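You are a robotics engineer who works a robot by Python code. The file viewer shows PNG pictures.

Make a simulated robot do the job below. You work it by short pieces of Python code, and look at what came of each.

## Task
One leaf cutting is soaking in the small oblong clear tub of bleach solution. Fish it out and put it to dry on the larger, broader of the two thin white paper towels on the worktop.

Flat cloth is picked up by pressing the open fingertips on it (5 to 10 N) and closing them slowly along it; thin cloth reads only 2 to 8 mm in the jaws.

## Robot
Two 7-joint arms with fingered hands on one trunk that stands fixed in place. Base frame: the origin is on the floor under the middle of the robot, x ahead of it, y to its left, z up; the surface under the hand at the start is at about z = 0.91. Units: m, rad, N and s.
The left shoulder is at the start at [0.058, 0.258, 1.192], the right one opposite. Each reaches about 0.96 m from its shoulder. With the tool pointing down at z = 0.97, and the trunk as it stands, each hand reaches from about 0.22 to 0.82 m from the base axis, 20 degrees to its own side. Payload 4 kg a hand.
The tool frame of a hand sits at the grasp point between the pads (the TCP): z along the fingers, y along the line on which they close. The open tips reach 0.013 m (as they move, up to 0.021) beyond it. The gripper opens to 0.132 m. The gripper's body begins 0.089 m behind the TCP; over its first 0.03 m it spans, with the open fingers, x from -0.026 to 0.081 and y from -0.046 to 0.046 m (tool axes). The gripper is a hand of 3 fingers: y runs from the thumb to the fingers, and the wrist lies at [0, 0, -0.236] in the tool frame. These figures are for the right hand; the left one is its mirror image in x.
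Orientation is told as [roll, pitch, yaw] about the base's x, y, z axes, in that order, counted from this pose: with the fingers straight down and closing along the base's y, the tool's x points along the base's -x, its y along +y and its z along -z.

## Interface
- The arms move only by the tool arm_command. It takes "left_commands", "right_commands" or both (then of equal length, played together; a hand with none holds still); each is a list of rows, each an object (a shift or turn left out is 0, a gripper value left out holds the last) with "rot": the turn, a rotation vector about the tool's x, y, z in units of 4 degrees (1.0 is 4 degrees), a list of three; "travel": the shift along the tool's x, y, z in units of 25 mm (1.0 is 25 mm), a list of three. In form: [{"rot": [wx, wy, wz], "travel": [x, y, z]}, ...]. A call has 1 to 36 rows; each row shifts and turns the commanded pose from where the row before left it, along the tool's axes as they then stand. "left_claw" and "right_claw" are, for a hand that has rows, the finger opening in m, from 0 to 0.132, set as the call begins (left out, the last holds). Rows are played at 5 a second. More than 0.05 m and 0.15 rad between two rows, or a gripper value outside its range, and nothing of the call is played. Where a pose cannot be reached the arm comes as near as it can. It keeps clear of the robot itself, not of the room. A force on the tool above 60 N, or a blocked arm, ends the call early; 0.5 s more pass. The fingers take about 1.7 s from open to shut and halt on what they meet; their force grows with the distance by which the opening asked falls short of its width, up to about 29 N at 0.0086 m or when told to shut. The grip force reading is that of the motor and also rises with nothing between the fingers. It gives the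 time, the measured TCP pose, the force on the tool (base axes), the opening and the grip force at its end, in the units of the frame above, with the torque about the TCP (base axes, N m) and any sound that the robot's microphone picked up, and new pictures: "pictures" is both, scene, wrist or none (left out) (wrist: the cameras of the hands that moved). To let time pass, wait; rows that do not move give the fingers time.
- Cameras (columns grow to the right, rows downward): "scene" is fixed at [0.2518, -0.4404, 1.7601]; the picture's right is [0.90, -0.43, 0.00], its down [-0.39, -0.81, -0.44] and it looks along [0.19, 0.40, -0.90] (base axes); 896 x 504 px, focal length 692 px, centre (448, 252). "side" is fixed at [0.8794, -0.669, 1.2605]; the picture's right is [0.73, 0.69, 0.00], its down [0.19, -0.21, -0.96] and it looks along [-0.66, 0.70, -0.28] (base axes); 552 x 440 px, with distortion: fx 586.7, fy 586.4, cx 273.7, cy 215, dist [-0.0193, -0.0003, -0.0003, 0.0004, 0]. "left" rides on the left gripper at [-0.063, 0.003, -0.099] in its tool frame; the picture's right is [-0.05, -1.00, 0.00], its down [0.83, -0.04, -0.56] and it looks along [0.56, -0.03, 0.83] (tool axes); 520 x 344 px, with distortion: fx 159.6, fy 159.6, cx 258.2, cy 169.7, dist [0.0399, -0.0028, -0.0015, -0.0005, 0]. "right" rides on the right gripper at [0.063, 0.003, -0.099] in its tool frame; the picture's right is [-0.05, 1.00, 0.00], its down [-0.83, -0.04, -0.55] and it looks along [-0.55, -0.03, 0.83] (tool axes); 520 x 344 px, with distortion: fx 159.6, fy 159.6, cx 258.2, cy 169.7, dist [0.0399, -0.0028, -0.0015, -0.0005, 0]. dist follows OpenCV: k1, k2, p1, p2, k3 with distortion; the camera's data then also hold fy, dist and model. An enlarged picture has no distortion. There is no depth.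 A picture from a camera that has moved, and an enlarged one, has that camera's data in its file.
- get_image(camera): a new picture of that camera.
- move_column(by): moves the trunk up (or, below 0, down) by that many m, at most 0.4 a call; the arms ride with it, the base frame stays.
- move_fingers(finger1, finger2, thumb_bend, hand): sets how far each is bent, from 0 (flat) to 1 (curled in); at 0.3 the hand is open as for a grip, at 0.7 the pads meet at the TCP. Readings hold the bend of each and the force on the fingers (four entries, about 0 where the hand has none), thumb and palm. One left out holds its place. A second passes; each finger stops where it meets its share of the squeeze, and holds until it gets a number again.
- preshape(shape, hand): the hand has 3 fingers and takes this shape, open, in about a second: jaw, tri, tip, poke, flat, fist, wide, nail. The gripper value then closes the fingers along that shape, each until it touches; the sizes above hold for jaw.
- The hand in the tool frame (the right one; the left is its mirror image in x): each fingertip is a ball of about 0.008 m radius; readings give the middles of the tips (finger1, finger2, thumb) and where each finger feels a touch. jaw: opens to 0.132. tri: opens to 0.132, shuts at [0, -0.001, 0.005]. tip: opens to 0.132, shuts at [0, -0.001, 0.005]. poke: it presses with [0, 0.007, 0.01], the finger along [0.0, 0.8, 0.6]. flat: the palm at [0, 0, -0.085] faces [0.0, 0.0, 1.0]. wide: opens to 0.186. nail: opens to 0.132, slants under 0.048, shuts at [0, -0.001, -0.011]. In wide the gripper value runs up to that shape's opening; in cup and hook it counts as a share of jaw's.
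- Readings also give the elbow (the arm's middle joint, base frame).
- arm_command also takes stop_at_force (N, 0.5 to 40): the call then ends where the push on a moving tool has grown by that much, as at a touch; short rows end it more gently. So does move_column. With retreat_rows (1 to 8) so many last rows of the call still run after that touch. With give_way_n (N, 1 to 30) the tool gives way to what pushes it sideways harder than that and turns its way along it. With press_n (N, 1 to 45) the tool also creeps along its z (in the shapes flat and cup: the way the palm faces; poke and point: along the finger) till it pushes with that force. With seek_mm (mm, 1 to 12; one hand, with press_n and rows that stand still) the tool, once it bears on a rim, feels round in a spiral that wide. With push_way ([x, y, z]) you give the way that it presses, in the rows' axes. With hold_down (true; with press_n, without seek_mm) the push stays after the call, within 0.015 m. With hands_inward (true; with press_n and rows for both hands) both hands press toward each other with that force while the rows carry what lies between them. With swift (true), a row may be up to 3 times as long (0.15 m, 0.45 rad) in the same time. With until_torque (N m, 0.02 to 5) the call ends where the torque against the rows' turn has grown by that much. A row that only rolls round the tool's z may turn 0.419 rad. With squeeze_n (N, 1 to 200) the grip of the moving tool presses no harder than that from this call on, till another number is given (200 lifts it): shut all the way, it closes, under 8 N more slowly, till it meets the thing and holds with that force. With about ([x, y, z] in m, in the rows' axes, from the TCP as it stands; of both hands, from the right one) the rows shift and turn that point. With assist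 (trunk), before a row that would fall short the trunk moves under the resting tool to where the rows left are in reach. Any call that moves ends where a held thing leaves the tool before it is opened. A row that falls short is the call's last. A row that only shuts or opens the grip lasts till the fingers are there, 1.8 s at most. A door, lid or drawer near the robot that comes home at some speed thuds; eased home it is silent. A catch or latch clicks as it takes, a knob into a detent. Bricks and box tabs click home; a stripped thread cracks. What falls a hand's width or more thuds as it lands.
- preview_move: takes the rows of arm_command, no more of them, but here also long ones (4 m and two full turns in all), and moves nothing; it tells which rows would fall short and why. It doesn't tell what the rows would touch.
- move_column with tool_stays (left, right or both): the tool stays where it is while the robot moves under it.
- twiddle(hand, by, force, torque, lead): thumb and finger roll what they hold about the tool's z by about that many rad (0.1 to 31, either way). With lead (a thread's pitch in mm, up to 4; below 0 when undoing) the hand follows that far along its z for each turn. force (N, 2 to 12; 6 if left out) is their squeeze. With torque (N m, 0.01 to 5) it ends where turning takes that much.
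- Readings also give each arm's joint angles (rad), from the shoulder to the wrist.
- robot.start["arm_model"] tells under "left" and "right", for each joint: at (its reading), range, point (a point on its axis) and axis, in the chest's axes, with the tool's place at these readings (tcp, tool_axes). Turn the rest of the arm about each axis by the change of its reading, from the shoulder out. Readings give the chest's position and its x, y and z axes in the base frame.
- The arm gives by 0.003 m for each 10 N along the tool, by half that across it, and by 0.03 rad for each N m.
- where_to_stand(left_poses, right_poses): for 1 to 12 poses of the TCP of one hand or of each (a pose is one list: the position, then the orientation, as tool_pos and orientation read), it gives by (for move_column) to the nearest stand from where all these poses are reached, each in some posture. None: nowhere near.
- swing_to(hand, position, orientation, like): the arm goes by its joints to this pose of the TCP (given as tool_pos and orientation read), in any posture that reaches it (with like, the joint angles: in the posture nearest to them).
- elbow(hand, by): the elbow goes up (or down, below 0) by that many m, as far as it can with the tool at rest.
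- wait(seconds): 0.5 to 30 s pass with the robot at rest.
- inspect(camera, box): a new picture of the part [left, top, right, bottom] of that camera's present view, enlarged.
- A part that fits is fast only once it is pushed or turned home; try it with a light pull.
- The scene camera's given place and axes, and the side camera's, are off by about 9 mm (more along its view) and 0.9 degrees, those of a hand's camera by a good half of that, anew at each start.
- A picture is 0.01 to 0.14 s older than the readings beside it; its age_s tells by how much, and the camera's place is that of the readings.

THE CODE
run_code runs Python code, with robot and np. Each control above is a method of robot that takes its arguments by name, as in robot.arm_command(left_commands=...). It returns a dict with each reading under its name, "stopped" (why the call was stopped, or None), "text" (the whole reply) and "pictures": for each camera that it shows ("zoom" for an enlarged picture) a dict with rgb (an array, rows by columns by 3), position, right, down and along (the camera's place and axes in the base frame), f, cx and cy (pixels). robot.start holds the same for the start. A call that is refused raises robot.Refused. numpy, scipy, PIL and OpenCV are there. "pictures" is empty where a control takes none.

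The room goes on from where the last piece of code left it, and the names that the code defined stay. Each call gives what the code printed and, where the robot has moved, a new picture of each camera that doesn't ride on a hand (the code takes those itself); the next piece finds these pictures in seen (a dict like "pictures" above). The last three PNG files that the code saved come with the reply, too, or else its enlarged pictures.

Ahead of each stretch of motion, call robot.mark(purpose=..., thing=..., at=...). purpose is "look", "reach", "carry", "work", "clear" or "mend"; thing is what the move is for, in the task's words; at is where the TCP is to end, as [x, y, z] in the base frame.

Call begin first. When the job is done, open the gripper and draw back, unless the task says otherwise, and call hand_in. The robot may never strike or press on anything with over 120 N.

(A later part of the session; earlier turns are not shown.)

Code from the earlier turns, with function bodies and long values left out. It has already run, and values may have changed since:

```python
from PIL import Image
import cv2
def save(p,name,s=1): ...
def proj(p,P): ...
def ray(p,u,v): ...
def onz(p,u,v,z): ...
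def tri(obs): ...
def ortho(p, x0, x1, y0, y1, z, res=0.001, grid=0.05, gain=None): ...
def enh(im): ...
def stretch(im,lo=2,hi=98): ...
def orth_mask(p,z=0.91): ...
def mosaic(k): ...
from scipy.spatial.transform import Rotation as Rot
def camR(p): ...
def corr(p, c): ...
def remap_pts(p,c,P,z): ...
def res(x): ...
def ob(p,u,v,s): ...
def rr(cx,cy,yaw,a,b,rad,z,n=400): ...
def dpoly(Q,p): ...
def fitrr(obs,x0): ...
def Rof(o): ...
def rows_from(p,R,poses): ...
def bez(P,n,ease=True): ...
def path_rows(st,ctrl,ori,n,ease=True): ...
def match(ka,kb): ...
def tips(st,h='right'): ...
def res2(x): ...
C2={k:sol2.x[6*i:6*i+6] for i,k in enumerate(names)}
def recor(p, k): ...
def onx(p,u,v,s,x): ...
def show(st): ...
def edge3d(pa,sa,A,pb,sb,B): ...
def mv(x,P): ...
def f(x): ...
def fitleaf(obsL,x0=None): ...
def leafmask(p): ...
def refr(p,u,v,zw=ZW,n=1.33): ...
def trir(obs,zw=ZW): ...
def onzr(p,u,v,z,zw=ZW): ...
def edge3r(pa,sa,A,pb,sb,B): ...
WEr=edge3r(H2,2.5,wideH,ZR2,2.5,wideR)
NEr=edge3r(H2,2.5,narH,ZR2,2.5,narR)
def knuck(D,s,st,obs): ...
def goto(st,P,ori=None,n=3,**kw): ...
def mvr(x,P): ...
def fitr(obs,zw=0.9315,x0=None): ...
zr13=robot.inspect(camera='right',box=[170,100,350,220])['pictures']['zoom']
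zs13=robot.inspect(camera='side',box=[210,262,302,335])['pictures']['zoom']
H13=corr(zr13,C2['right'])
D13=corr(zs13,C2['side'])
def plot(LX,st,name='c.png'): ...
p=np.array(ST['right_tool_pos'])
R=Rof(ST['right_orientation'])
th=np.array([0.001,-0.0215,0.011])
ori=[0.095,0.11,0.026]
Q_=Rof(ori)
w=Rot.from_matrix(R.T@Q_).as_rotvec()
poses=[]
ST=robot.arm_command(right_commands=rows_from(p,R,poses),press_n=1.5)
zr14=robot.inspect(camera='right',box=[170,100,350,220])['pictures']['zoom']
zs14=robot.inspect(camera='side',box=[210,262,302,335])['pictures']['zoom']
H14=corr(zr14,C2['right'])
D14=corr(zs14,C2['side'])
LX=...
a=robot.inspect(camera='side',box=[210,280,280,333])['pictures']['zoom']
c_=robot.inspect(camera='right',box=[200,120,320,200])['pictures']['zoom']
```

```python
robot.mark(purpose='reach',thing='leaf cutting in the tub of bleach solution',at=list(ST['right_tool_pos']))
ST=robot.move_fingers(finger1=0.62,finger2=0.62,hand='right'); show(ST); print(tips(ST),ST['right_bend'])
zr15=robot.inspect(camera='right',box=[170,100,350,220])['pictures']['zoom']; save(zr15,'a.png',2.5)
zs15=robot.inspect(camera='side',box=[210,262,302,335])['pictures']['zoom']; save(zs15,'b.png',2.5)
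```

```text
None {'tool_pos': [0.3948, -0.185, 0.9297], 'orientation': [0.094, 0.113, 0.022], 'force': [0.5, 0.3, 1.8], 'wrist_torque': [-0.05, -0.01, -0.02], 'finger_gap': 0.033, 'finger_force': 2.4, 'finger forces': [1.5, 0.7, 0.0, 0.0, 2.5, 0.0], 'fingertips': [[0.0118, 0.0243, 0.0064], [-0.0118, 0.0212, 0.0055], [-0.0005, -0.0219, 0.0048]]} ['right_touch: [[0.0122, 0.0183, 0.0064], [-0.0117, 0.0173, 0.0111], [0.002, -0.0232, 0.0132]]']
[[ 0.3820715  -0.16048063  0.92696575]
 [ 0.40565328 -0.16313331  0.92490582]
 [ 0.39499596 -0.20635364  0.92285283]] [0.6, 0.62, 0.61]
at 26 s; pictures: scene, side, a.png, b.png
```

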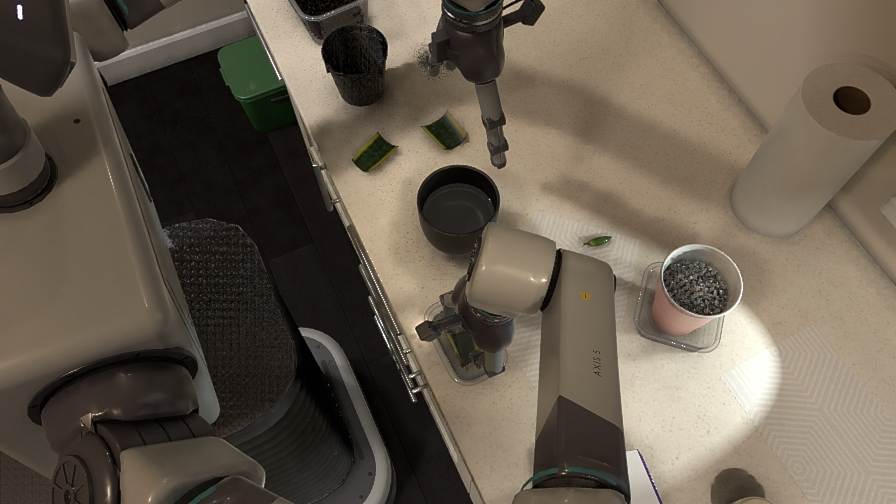

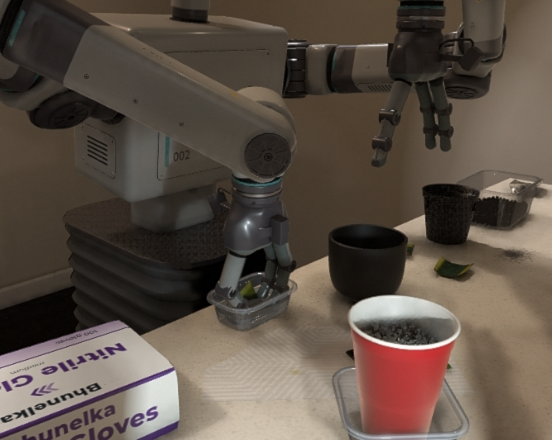

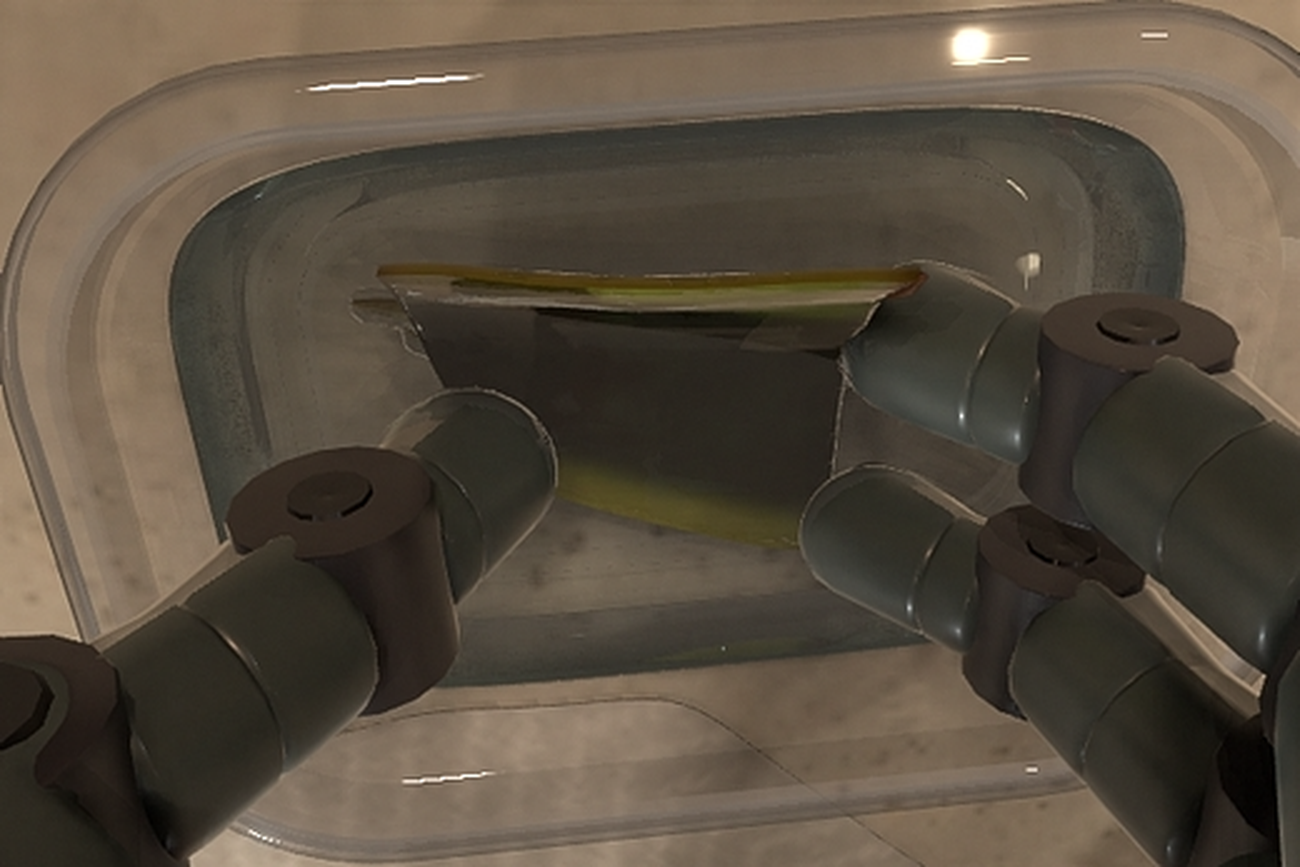

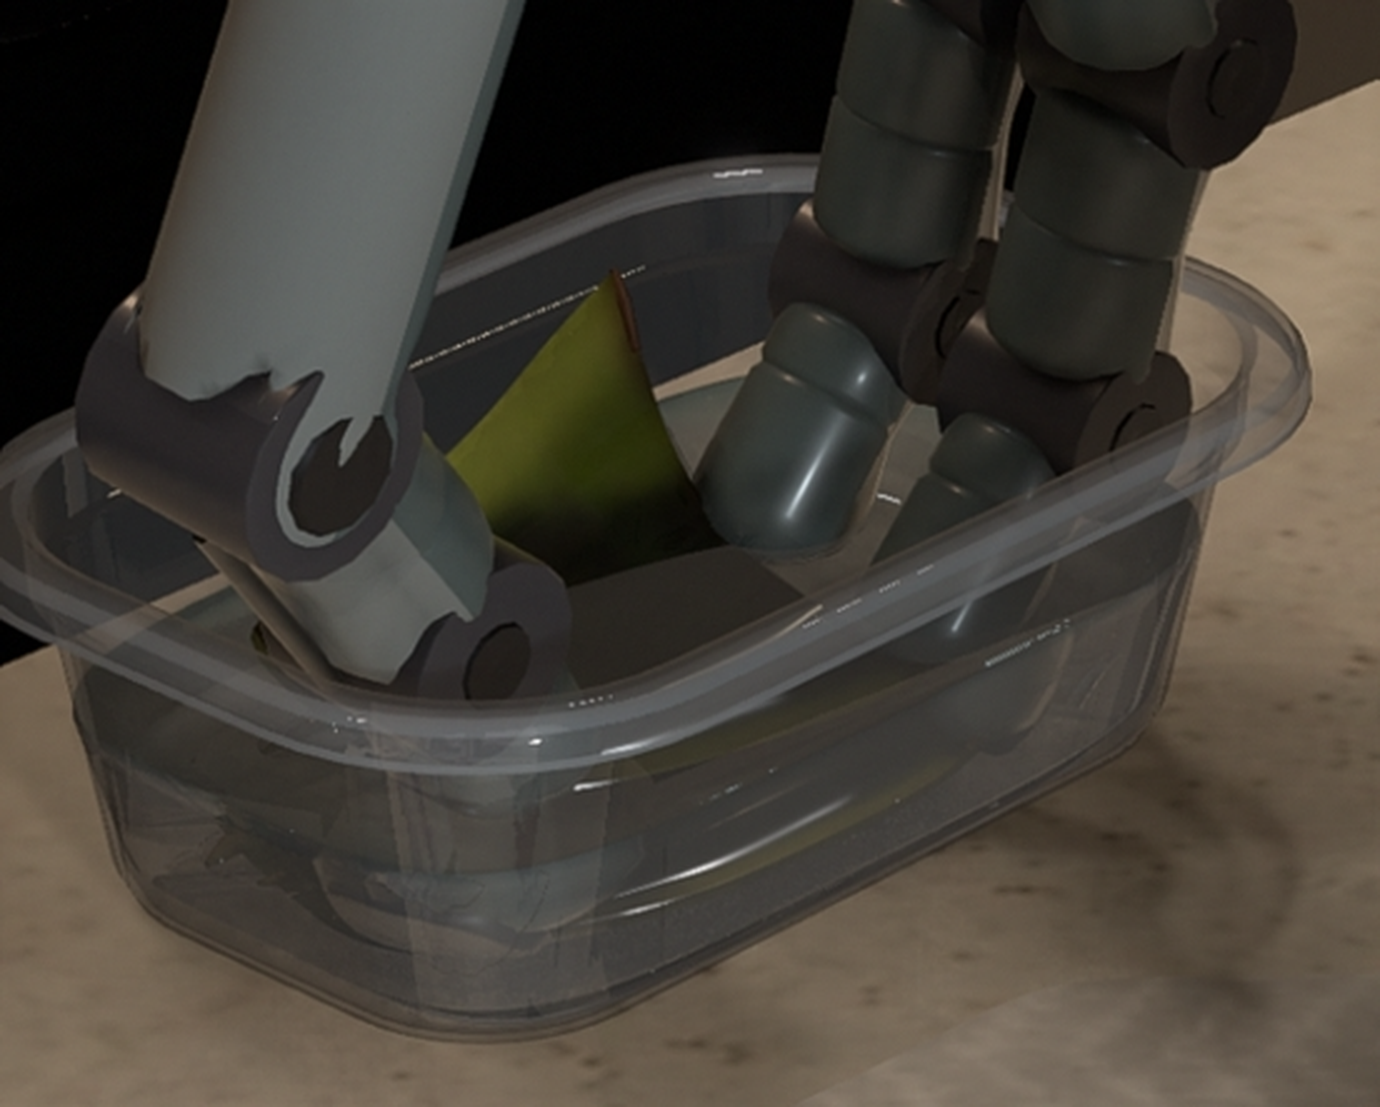

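```python
robot.mark(purpose='carry',thing='leaf cutting, up out of the bleach solution',at=[0.3945,-0.184,0.975])
p=np.array(ST['right_tool_pos']);R=Rof(ST['right_orientation'])
rows=rows_from(p,R,[(p+[0,0.0,dz],R) for dz in (0.001,0.003,0.006,0.009,0.012)])
ST=robot.arm_command(right_commands=rows); show(ST); print(tips(ST),ST['right_bend'])
zr16=robot.inspect(camera='right',box=[170,100,350,220])['pictures']['zoom']; save(zr16,'a.png',2.5)
zs16=robot.inspect(camera='side',box=[200,252,305,335])['pictures']['zoom']; save(zs16,'b.png',2.5)
```

```text
None {'tool_pos': [0.3955, -0.1859, 0.9408], 'orientation': [0.097, 0.113, 0.024], 'force': [0.0, 0.5, 0.2], 'wrist_torque': [0.01, 0.01, -0.01], 'finger_gap': 0.0317, 'finger_force': 1.5, 'finger forces': [1.7, 0.0, 0.0, 0.1, 1.8, 0.1], 'fingertips': [[0.0122, 0.0208, 0.0048], [-0.0118, 0.0212, 0.0055], [-0.0004, -0.0247, 0.004]]} ['right_touch: [[0.0112, 0.0154, 0.0059], -, [0.0047, -0.0258, 0.0134]]']
[[ 0.38256187 -0.16503738  0.93943029]
 [ 0.40631659 -0.16400111  0.93607029]
 [ 0.39575955 -0.21009724  0.9344222 ]] [0.62, 0.62, 0.61]
at 27 s; pictures: scene, side, a.png, b.png
```

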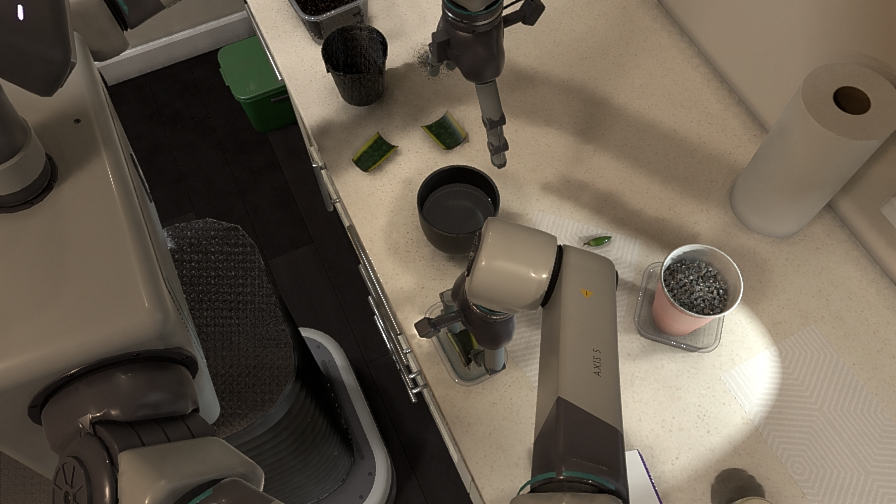

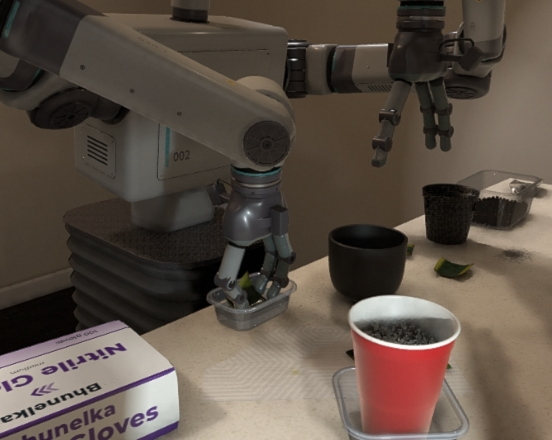

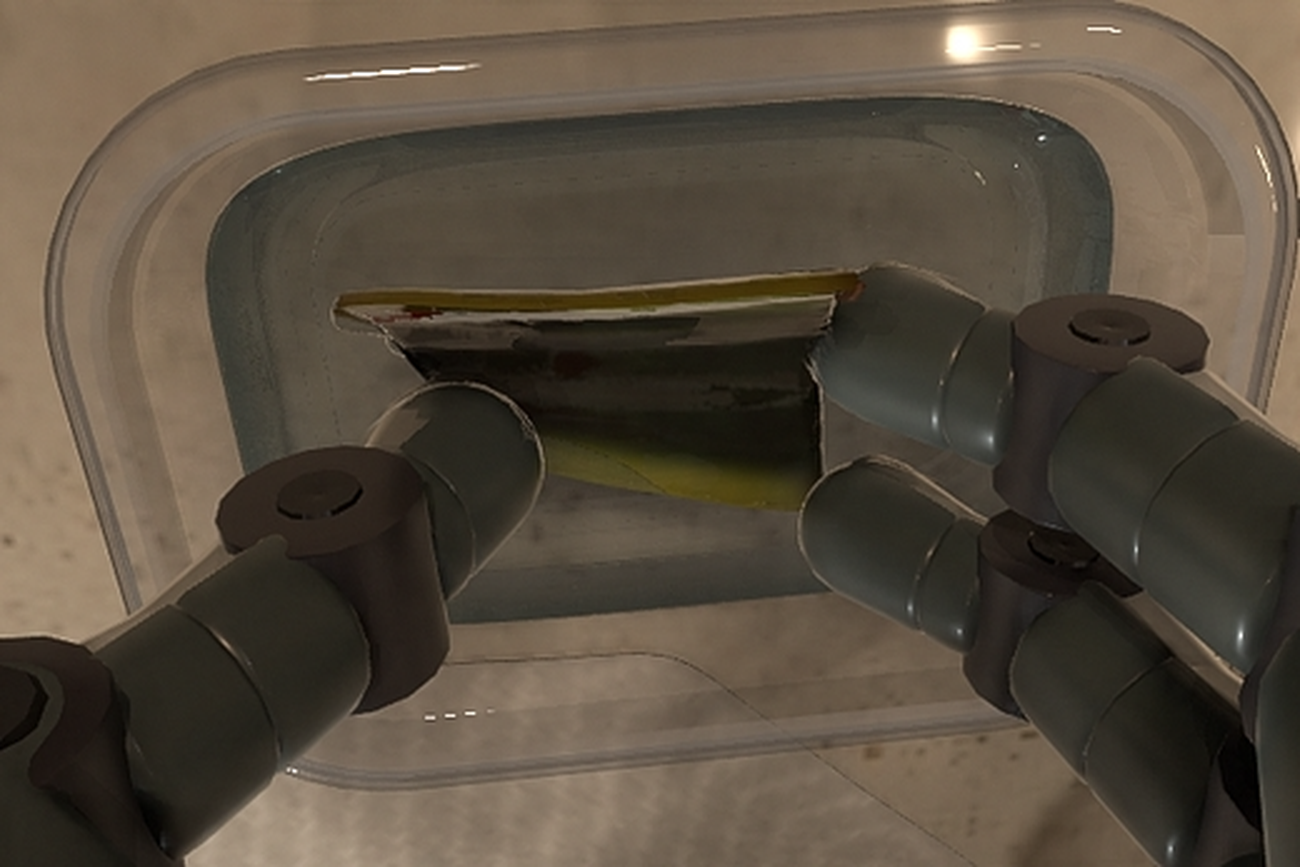

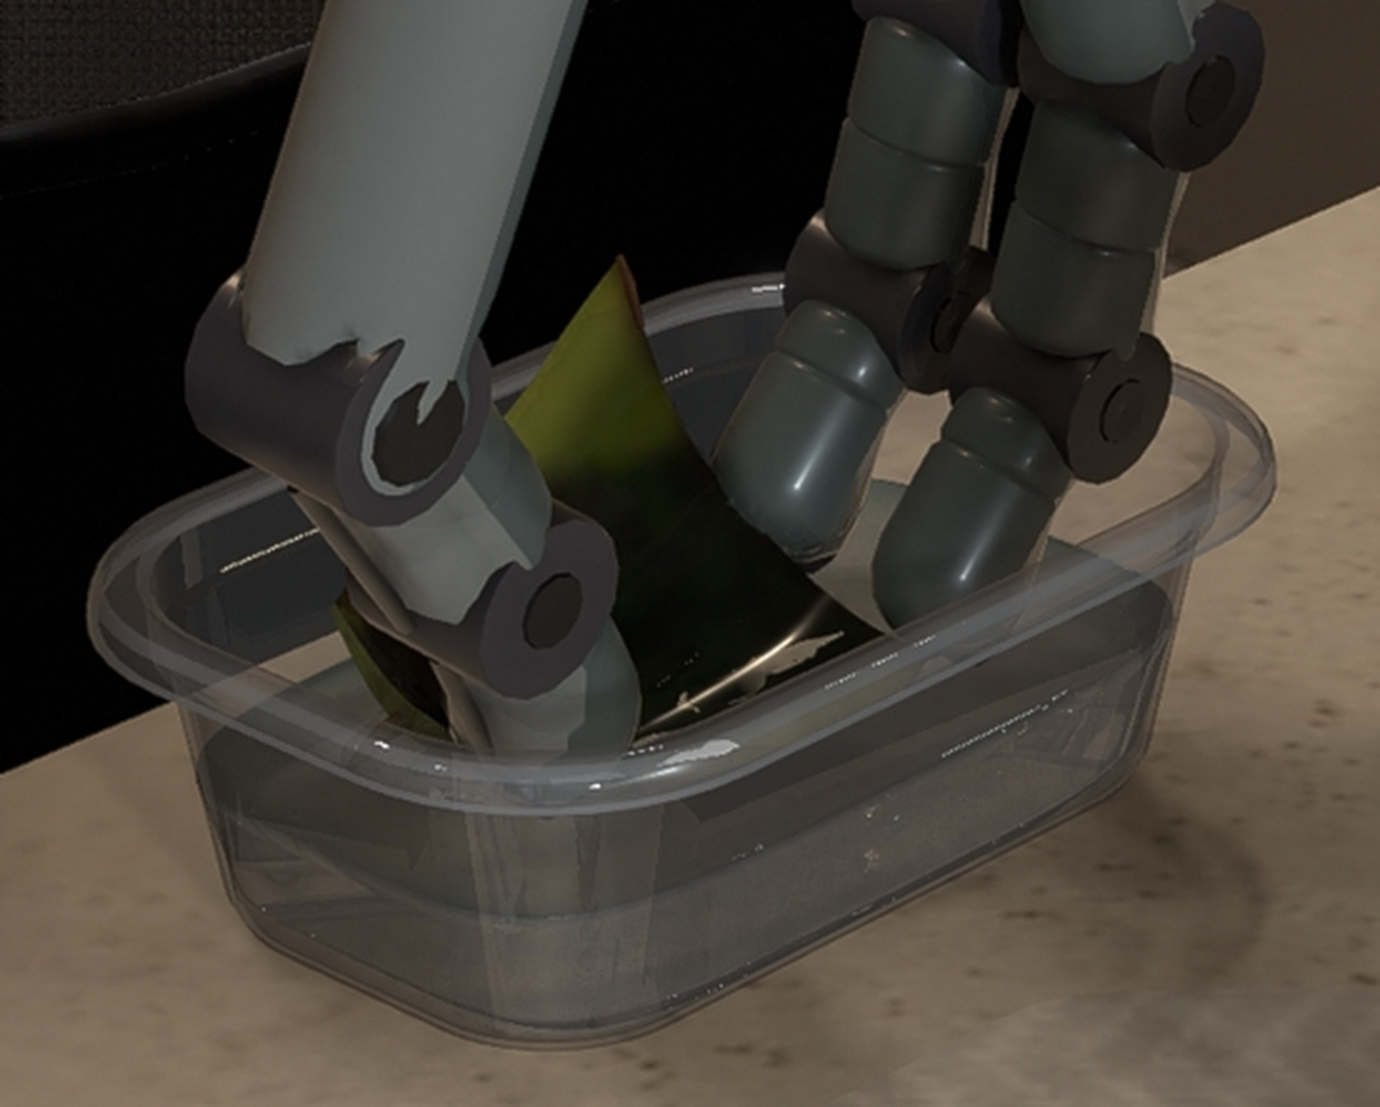

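```python
p=np.array(ST['right_tool_pos']);R=Rof(ST['right_orientation'])
rows=rows_from(p,R,[(p+[0,0.0,dz],R) for dz in (0.002,0.006,0.011,0.016,0.020,0.022)])
ST=robot.arm_command(right_commands=rows); show(ST)
za=robot.inspect(camera='right',box=[190,110,330,205])['pictures']['zoom']
ST=robot.wait(seconds=2.0); show(ST); print(tips(ST))
zb=robot.inspect(camera='right',box=[190,110,330,205])['pictures']['zoom']
Image.fromarray(np.hstack([za['rgb'],zb['rgb']]).astype(np.uint8)).resize((1560,520),Image.LANCZOS).save('c.png')
zr17=robot.inspect(camera='right',box=[170,100,350,220])['pictures']['zoom']; save(zr17,'a.png',2.5)
zs17=robot.inspect(camera='side',box=[200,240,305,323])['pictures']['zoom']; save(zs17,'b.png',2.5)
```

```text
None {'tool_pos': [0.3946, -0.1861, 0.9641], 'orientation': [0.097, 0.114, 0.024], 'force': [0.0, 0.0, 0.2], 'wrist_torque': [-0.02, -0.01, -0.02], 'finger_gap': 0.0317, 'finger_force': 1.7, 'finger forces': [1.7, 0.0, 0.0, 0.0, 1.9, 0.0], 'fingertips': [[0.0122, 0.0208, 0.0048], [-0.0118, 0.0212, 0.0055], [-0.0004, -0.0247, 0.004]]} ['right_touch: [[0.0125, 0.015, 0.0063], -, [0.0039, -0.0254, 0.0144]]']
None {'tool_pos': [0.3947, -0.1861, 0.9639], 'orientation': [0.097, 0.114, 0.024], 'force': [0.2, 1.1, -0.4], 'wrist_torque': [0.0, -0.02, 0.02], 'finger_gap': 0.0317, 'finger_force': 1.8, 'finger forces': [1.7, 0.1, 0.0, 0.1, 1.9, 0.0], 'fingertips': [[0.0122, 0.0208, 0.0048], [-0.0118, 0.0212, 0.0055], [-0.0004, -0.0247, 0.004]]} ['right_touch: [[0.0127, 0.0151, 0.006], -, [0.0054, -0.0257, 0.0142]]']
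[[ 0.38176051 -0.16523742  0.96254273]
 [ 0.40551185 -0.16420123  0.95915895]
 [ 0.39495317 -0.21029739  0.95752253]]
at 31 s; pictures: scene, side, c.png, a.png, b.png
```

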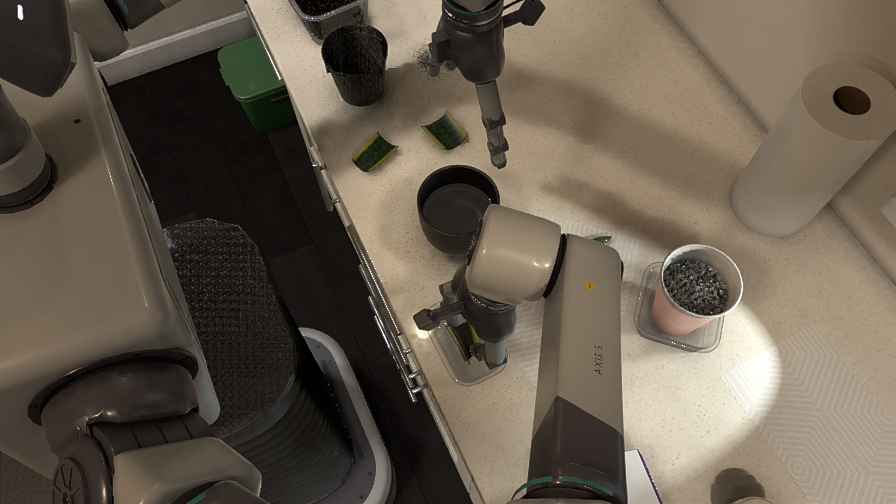

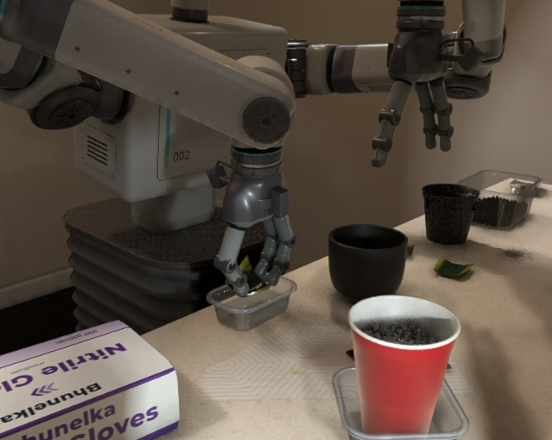

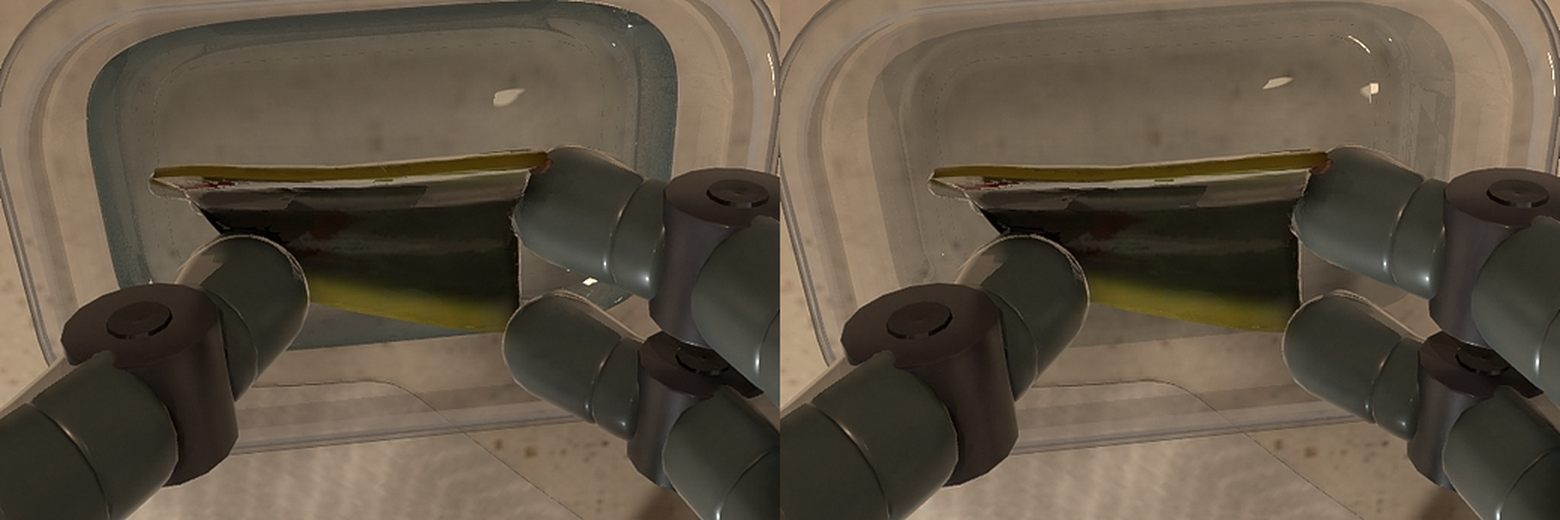

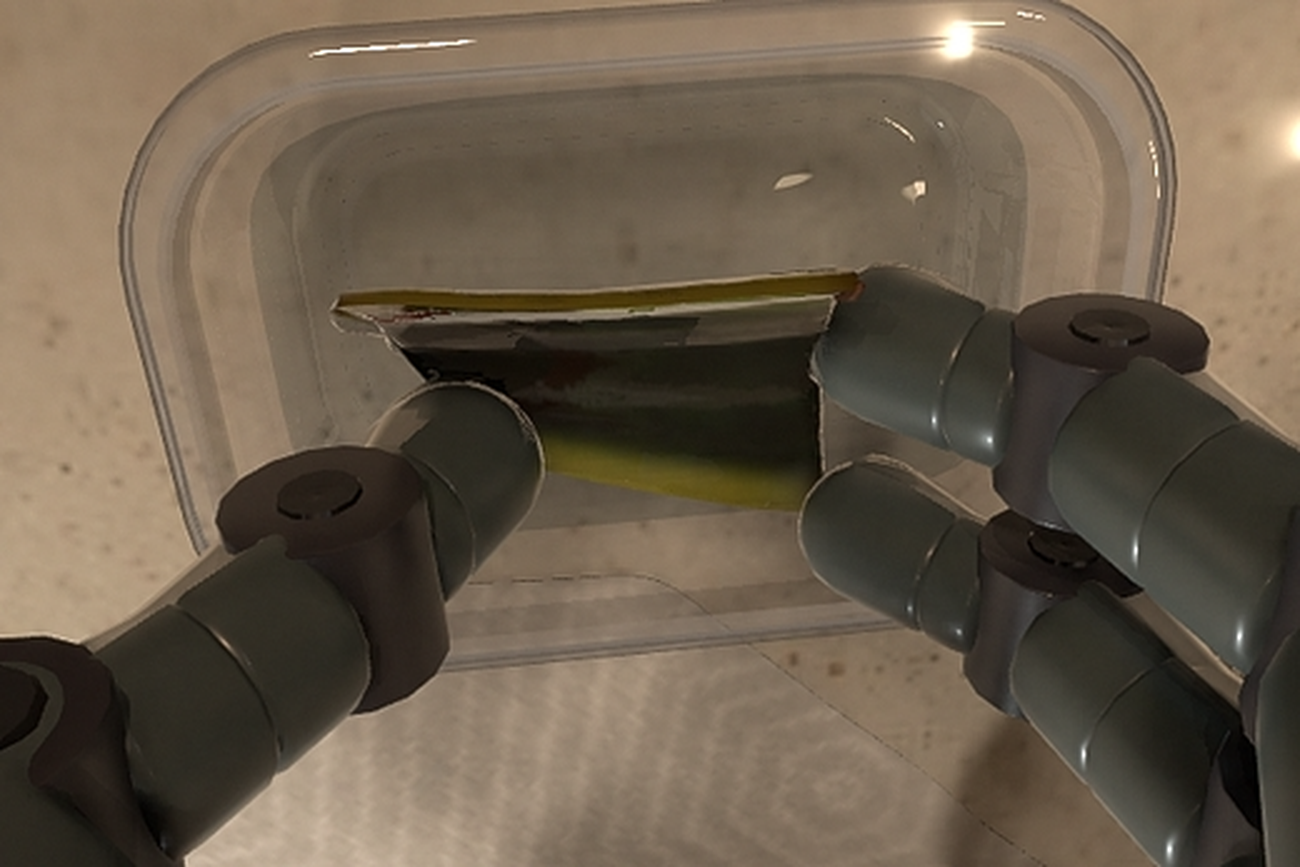

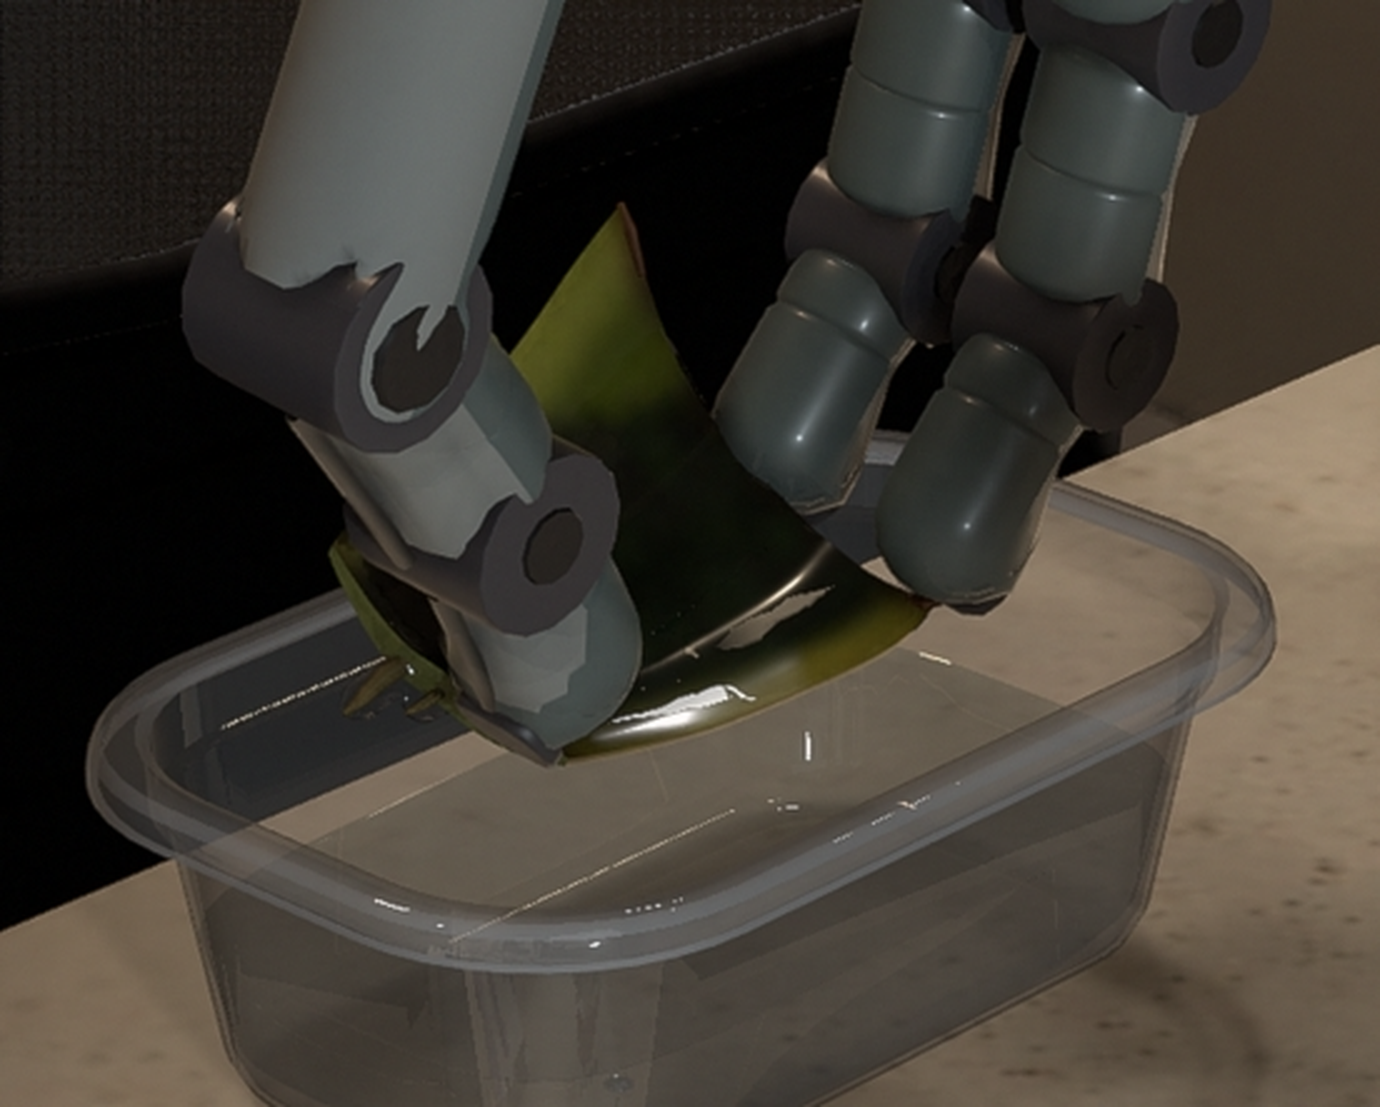

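```python
H17=corr(zr17,C2['right']); D17=corr(zs17,C2['side'])
LX=fitr([('A',H17,865,275,2.5),('A',D17,622,202,2.5),('D',H17,338,296,2.5),('D',D17,343,530,2.5),('r',D17,344,713,2.5),('B',D17,931,607,2.5),('C',D17,562,764,2.5)],zw=0.0,x0=LX+[0,0,0,0,0,0.034])
p=np.array(ST['right_tool_pos']);R=Rof(ST['right_orientation'])
# underside points of the leaf (top edge less its thickness), in the tool frame
tW=np.array([1.5,2,3,3.5,3.5,2.5,1.5])/1000; tN=np.array([2,3.5,5,3.5,2])/1000
under=np.vstack([WEr-np.c_[0*tW,0*tW,tW],NEr-np.c_[0*tN,0*tN,tN]])
Lt=(mvr(LX,under)-p)@R; Ft=np.array(ST['right_fingertips']); nail=np.array([0.0045,-0.0257,0.0142])
for ori in ([0.097,0.114,0.024],[0,-0.1,0.024],[0,-0.2,0.024],[-0.03,-0.25,0.024],[-0.05,-0.3,0.024],[-0.08,-0.4,0.024]):
    Q_=Rof(ori); L=Lt@Q_.T; F=Ft@Q_.T
    rel=(Rot.from_matrix(Q_@R.T)*Rot.from_rotvec(LX[:3])).as_rotvec()
    print(ori,'leaf tilt',np.round(np.degrees(rel),1),'lowest',np.round(L[:,2].min(),4),L[:,2].argmin(),'wide min',np.round(L[:7,2].min(),4),'tips',np.round(F[:,2]-0.0095,4),'nail',round((Q_@nail)[2],4),'centre',np.round(L.mean(0),4))
```

```text
[11.2 33.7  8.1] [ -3.9 -12.1  40.2] [-0.  -0.4  0.3  0.  -0.1  0.1 -0.5  1.1  0.5 -0.  -0.1  0.2  0.5 -0.4
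  0.3  1.   0.2]
[0.097, 0.114, 0.024] leaf tilt [11.2 33.7  8.1] lowest -0.0167 11 wide min -0.0122 tips [-0.0109 -0.0142 -0.0159] nail -0.016 centre [-0.0113 -0.0021 -0.0044]
[0, -0.1, 0.024] leaf tilt [ 5.1 21.7  7.7] lowest -0.014 10 wide min -0.0127 tips [-0.0155 -0.0138 -0.0134] nail -0.0146 centre [-0.0101 -0.0026 -0.0065]
[0, -0.2, 0.024] leaf tilt [ 4.8 15.9  8. ] lowest -0.0142 10 wide min -0.0129 tips [-0.0166 -0.0125 -0.0133] nail -0.0148 centre [-0.0094 -0.0026 -0.0075]
[-0.03, -0.25, 0.024] leaf tilt [ 3.1 13.1  7.5] lowest -0.0135 10 wide min -0.0135 tips [-0.0178 -0.0125 -0.0126] nail -0.0141 centre [-0.009  -0.0027 -0.0079]
[-0.05, -0.3, 0.024] leaf tilt [ 1.9 10.3  7.1] lowest -0.0138 4 wide min -0.0138 tips [-0.0187 -0.0123 -0.012 ] nail -0.0137 centre [-0.0086 -0.0028 -0.0083]
[-0.08, -0.4, 0.024] leaf tilt [0.1 4.6 6.5] lowest -0.0141 4 wide min -0.0141 tips [-0.0202 -0.0115 -0.0112] nail -0.0129 centre [-0.0078 -0.003  -0.0091]
at 31 s; pictures: none, as the robot has not moved
```

```python
PL=np.array([0.511,-0.243,0.927]); OPL=[0.025,-0.1,0.024]
ctrl=[[0.397,-0.187,1.003],[0.511,-0.243,1.012],PL+[0,0,0.009]]
pp,u=bez([ST['right_tool_pos']]+ctrl,15); print(np.round(pp,3))
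rows=path_rows(ST,ctrl,OPL,15)
pv=robot.preview_move(right_commands=rows); print(pv['text'])
assert 'every row is in reach' in pv['text']
assert all(q[2]>0.974 for q in pp if 0.408<q[0]<0.462)
robot.mark(purpose='carry',thing='leaf cutting onto the broader paper towel',at=list(map(float,PL)))
ST=robot.arm_command(right_commands=rows); show(ST)
if ST['stopped'] is None and ST['right_finger forces'][0]>0.8:
    ST=goto(ST,[ST['right_tool_pos'][0],ST['right_tool_pos'][1],0.9255],n=8,stop_at_force=1.5); show(ST); print(tips(ST))
zr18=robot.inspect(camera='right',box=[130,70,390,245])['pictures']['zoom']; save(zr18,'a.png',2.5)
zs18=robot.inspect(camera='side',box=[210,300,360,420])['pictures']['zoom']; save(zs18,'b.png',2.5)
```

```text
[[ 0.395 -0.186  0.966]
 [ 0.396 -0.187  0.971]
 [ 0.401 -0.189  0.978]
 [ 0.41  -0.194  0.985]
 [ 0.423 -0.2    0.99 ]
 [ 0.437 -0.207  0.993]
 [ 0.453 -0.215  0.993]
 [ 0.469 -0.223  0.99 ]
 [ 0.484 -0.23   0.984]
 [ 0.496 -0.236  0.975]
 [ 0.505 -0.24   0.963]
 [ 0.509 -0.242  0.952]
 [ 0.511 -0.243  0.943]
 [ 0.511 -0.243  0.938]
 [ 0.511 -0.243  0.936]]
every row is in reach
right fingertips at the last pose, as now bent (base frame): [[0.5, -0.222, 0.93], [0.524, -0.221, 0.932], [0.513, -0.267, 0.931]]
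None {'tool_pos': [0.5113, -0.2441, 0.9348], 'orientation': [0.02, -0.099, 0.027], 'force': [-0.6, 0.0, 0.8], 'wrist_torque': [0.03, -0.03, 0.02], 'finger_gap': 0.0317, 'finger_force': 1.8, 'finger forces': [1.7, 0.0, 0.0, 0.1, 1.8, 0.1], 'fingertips': [[0.0122, 0.0208, 0.0048], [-0.0118, 0.0212, 0.0055], [-0.0004, -0.0247, 0.004]]} ['right_touch: [[0.0117, 0.0145, 0.0062], -, [0.0045, -0.0255, 0.0141]]']
stopped in row 8 (right hand): the force on the tool changed by as much as was asked; the commanded pose now lies on the row's line, as far along as the tool got {'tool_pos': [0.5122, -0.2427, 0.9273], 'orientation': [0.02, -0.099, 0.027], 'force': [0.6, 0.6, 1.7], 'wrist_torque': [-0.04, 0.01, 0.01], 'finger_gap': 0.0318, 'finger_force': 2.6, 'finger forces': [2.0, 0.1, 0.0, 0.0, 2.6, 0.0], 'fingertips': [[0.0122, 0.0208, 0.0048], [-0.0118, 0.0212, 0.0055], [-0.0004, -0.0247, 0.004]]} ['right_touch: [[0.0122, 0.0143, 0.0067], -, [0.0046, -0.025, 0.0132]]']
[[ 0.49993321 -0.22213183  0.92173257]
 [ 0.52386417 -0.22107147  0.92341621]
 [ 0.51370636 -0.26728336  0.92286837]]
at 36 s; pictures: scene, side, a.png, b.png
```

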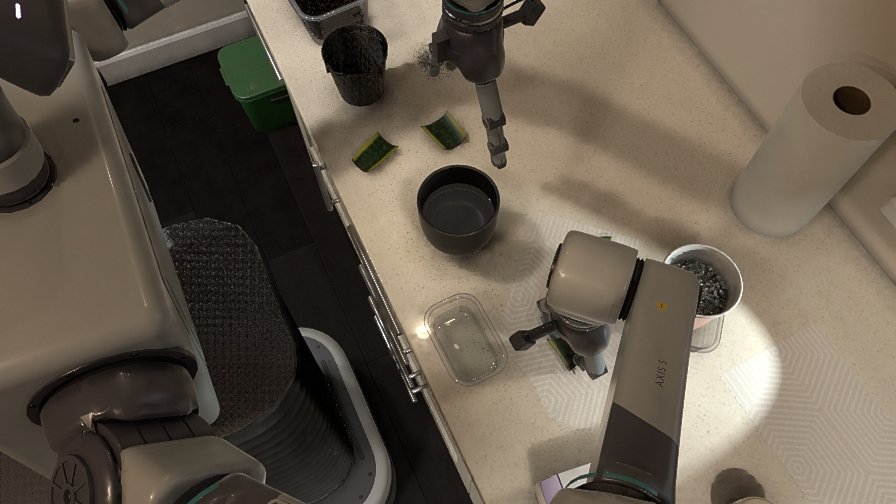

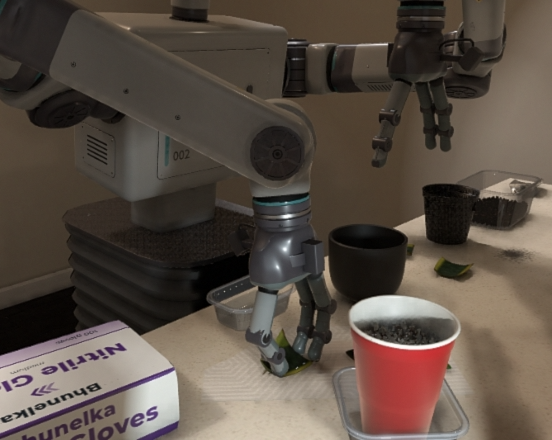

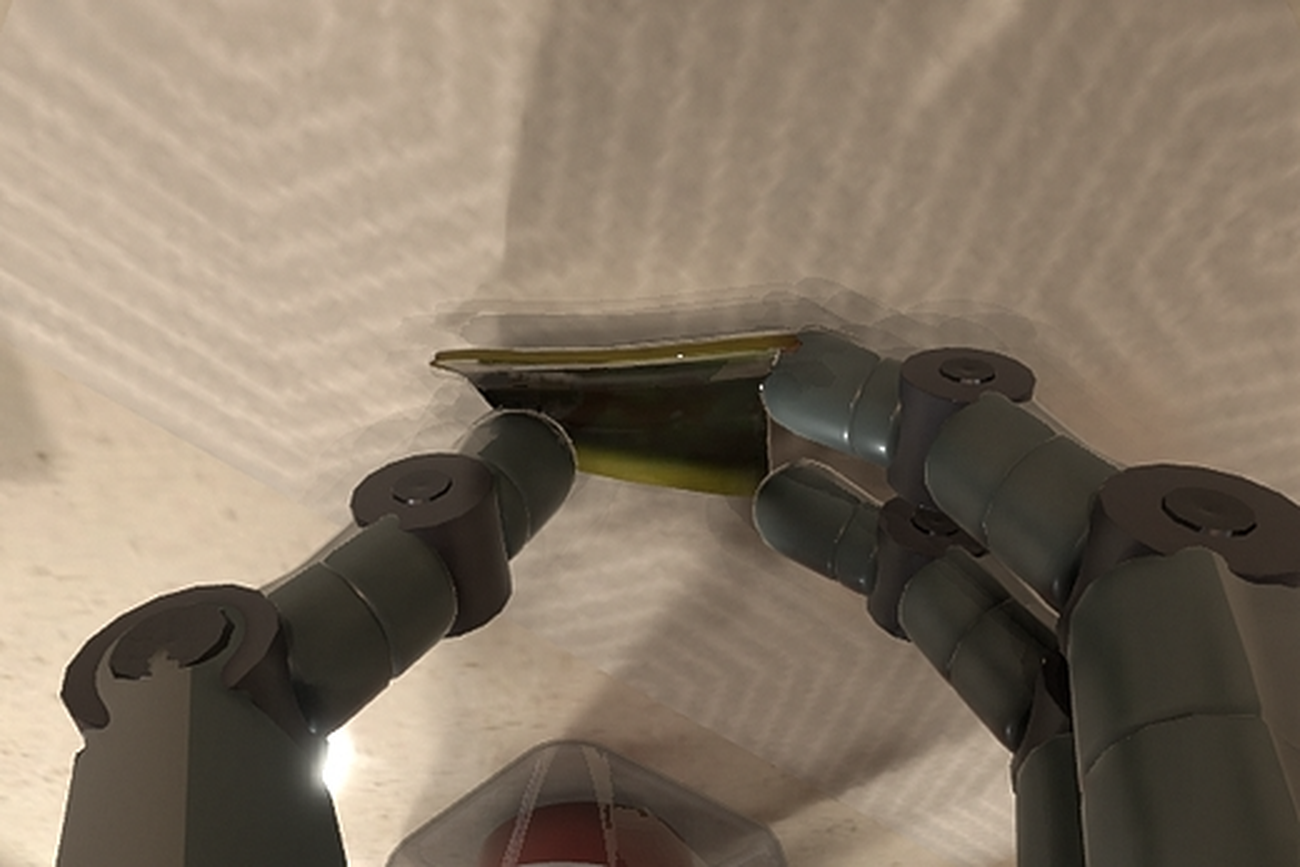

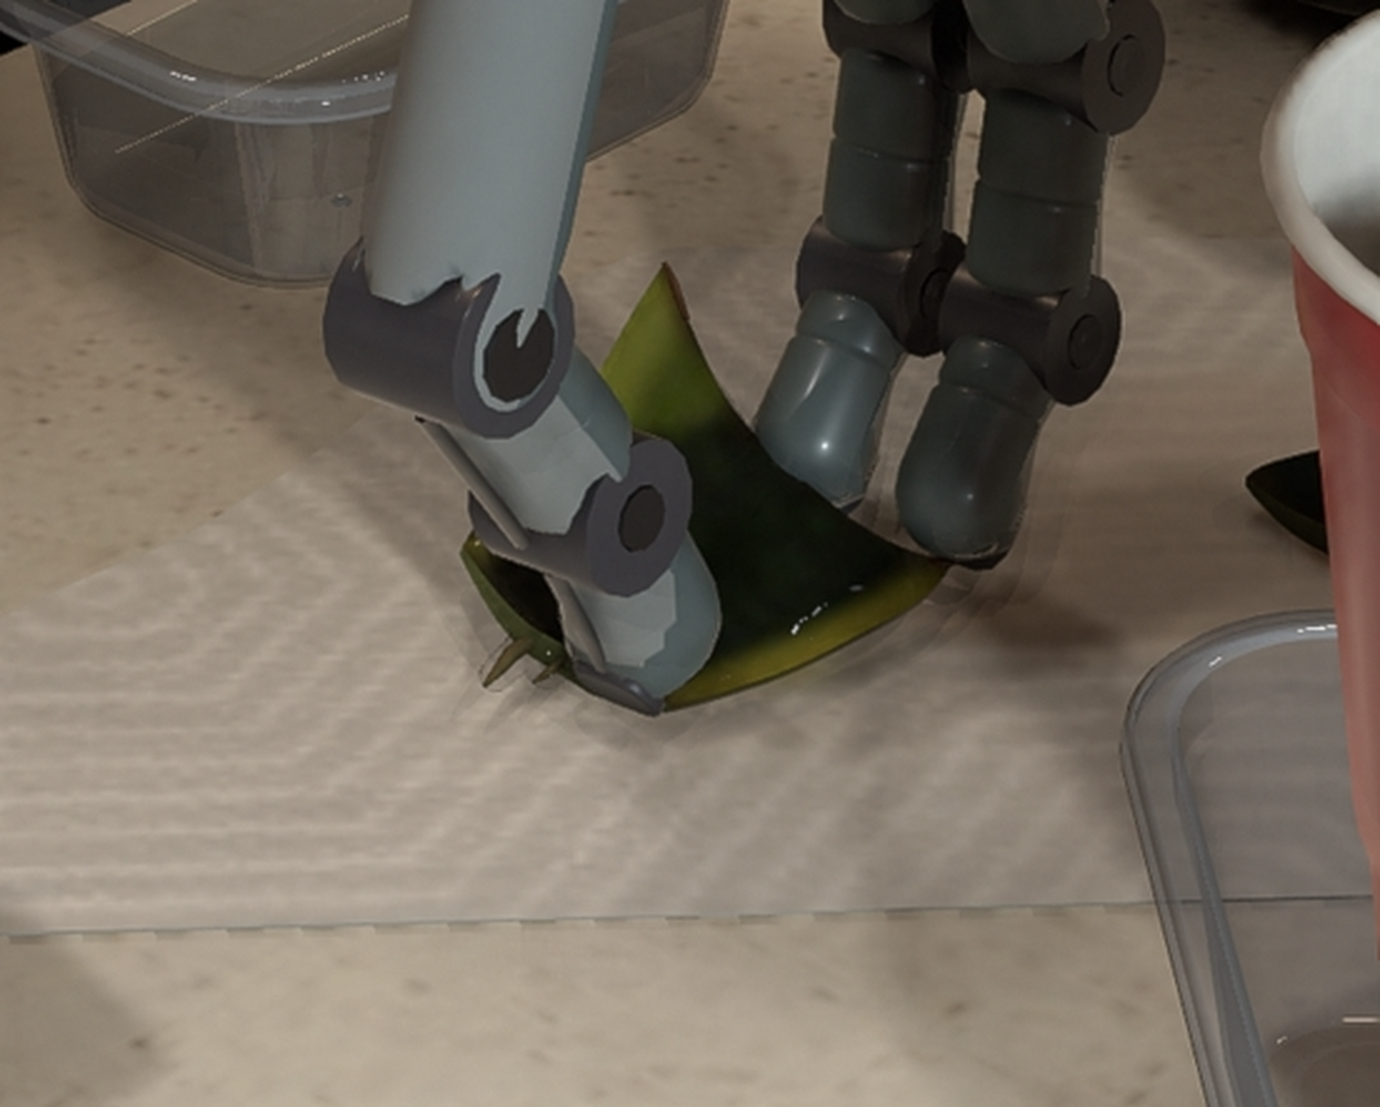

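```python
END=[0.495,-0.33,1.15]
robot.mark(purpose='clear',thing='leaf cutting on the paper towel',at=END)
p=np.array(ST['right_tool_pos']);R=Rof(ST['right_orientation'])
poses=[(p+[0,0,dz],R) for dz in (0.002,0.0035,0.006)]
pp,u=bez([p+[0,0,0.006],p+[0,0,0.10],[0.505,-0.27,1.10],END],12); w=Rot.from_matrix(R.T@Rof([0,0,0])).as_rotvec()
poses+=[(q,R@Rot.from_rotvec(w*ui).as_matrix()) for q,ui in zip(pp,u)]
ST=robot.arm_command(right_commands=rows_from(p,R,poses),right_claw=0.09); show(ST)
a=robot.inspect(camera='right',box=[190,60,400,200])['pictures']['zoom']; save(a,'a.png',2.5)
b_=robot.inspect(camera='side',box=[190,262,390,422])['pictures']['zoom']; save(b_,'b.png',2.5)
c_=robot.inspect(camera='scene',box=[400,190,760,450])['pictures']['zoom']; save(c_,'c.png',1.5)
```

```text
None {'tool_pos': [0.4945, -0.3296, 1.1506], 'orientation': [0.003, -0.005, 0.0], 'force': [-0.1, 0.8, -0.8], 'wrist_torque': [0.0, -0.02, 0.0], 'finger_gap': 0.0885, 'finger_force': 0.1, 'finger forces': [0.0, 0.0, 0.0, 0.1, 0.0, 0.0], 'fingertips': [[0.0118, 0.0533, 0.0051], [-0.0123, 0.052, 0.0064], [0.0006, -0.0538, 0.0041]]} []
at 40 s; pictures: scene, side, a.png, b.png, c.png
```

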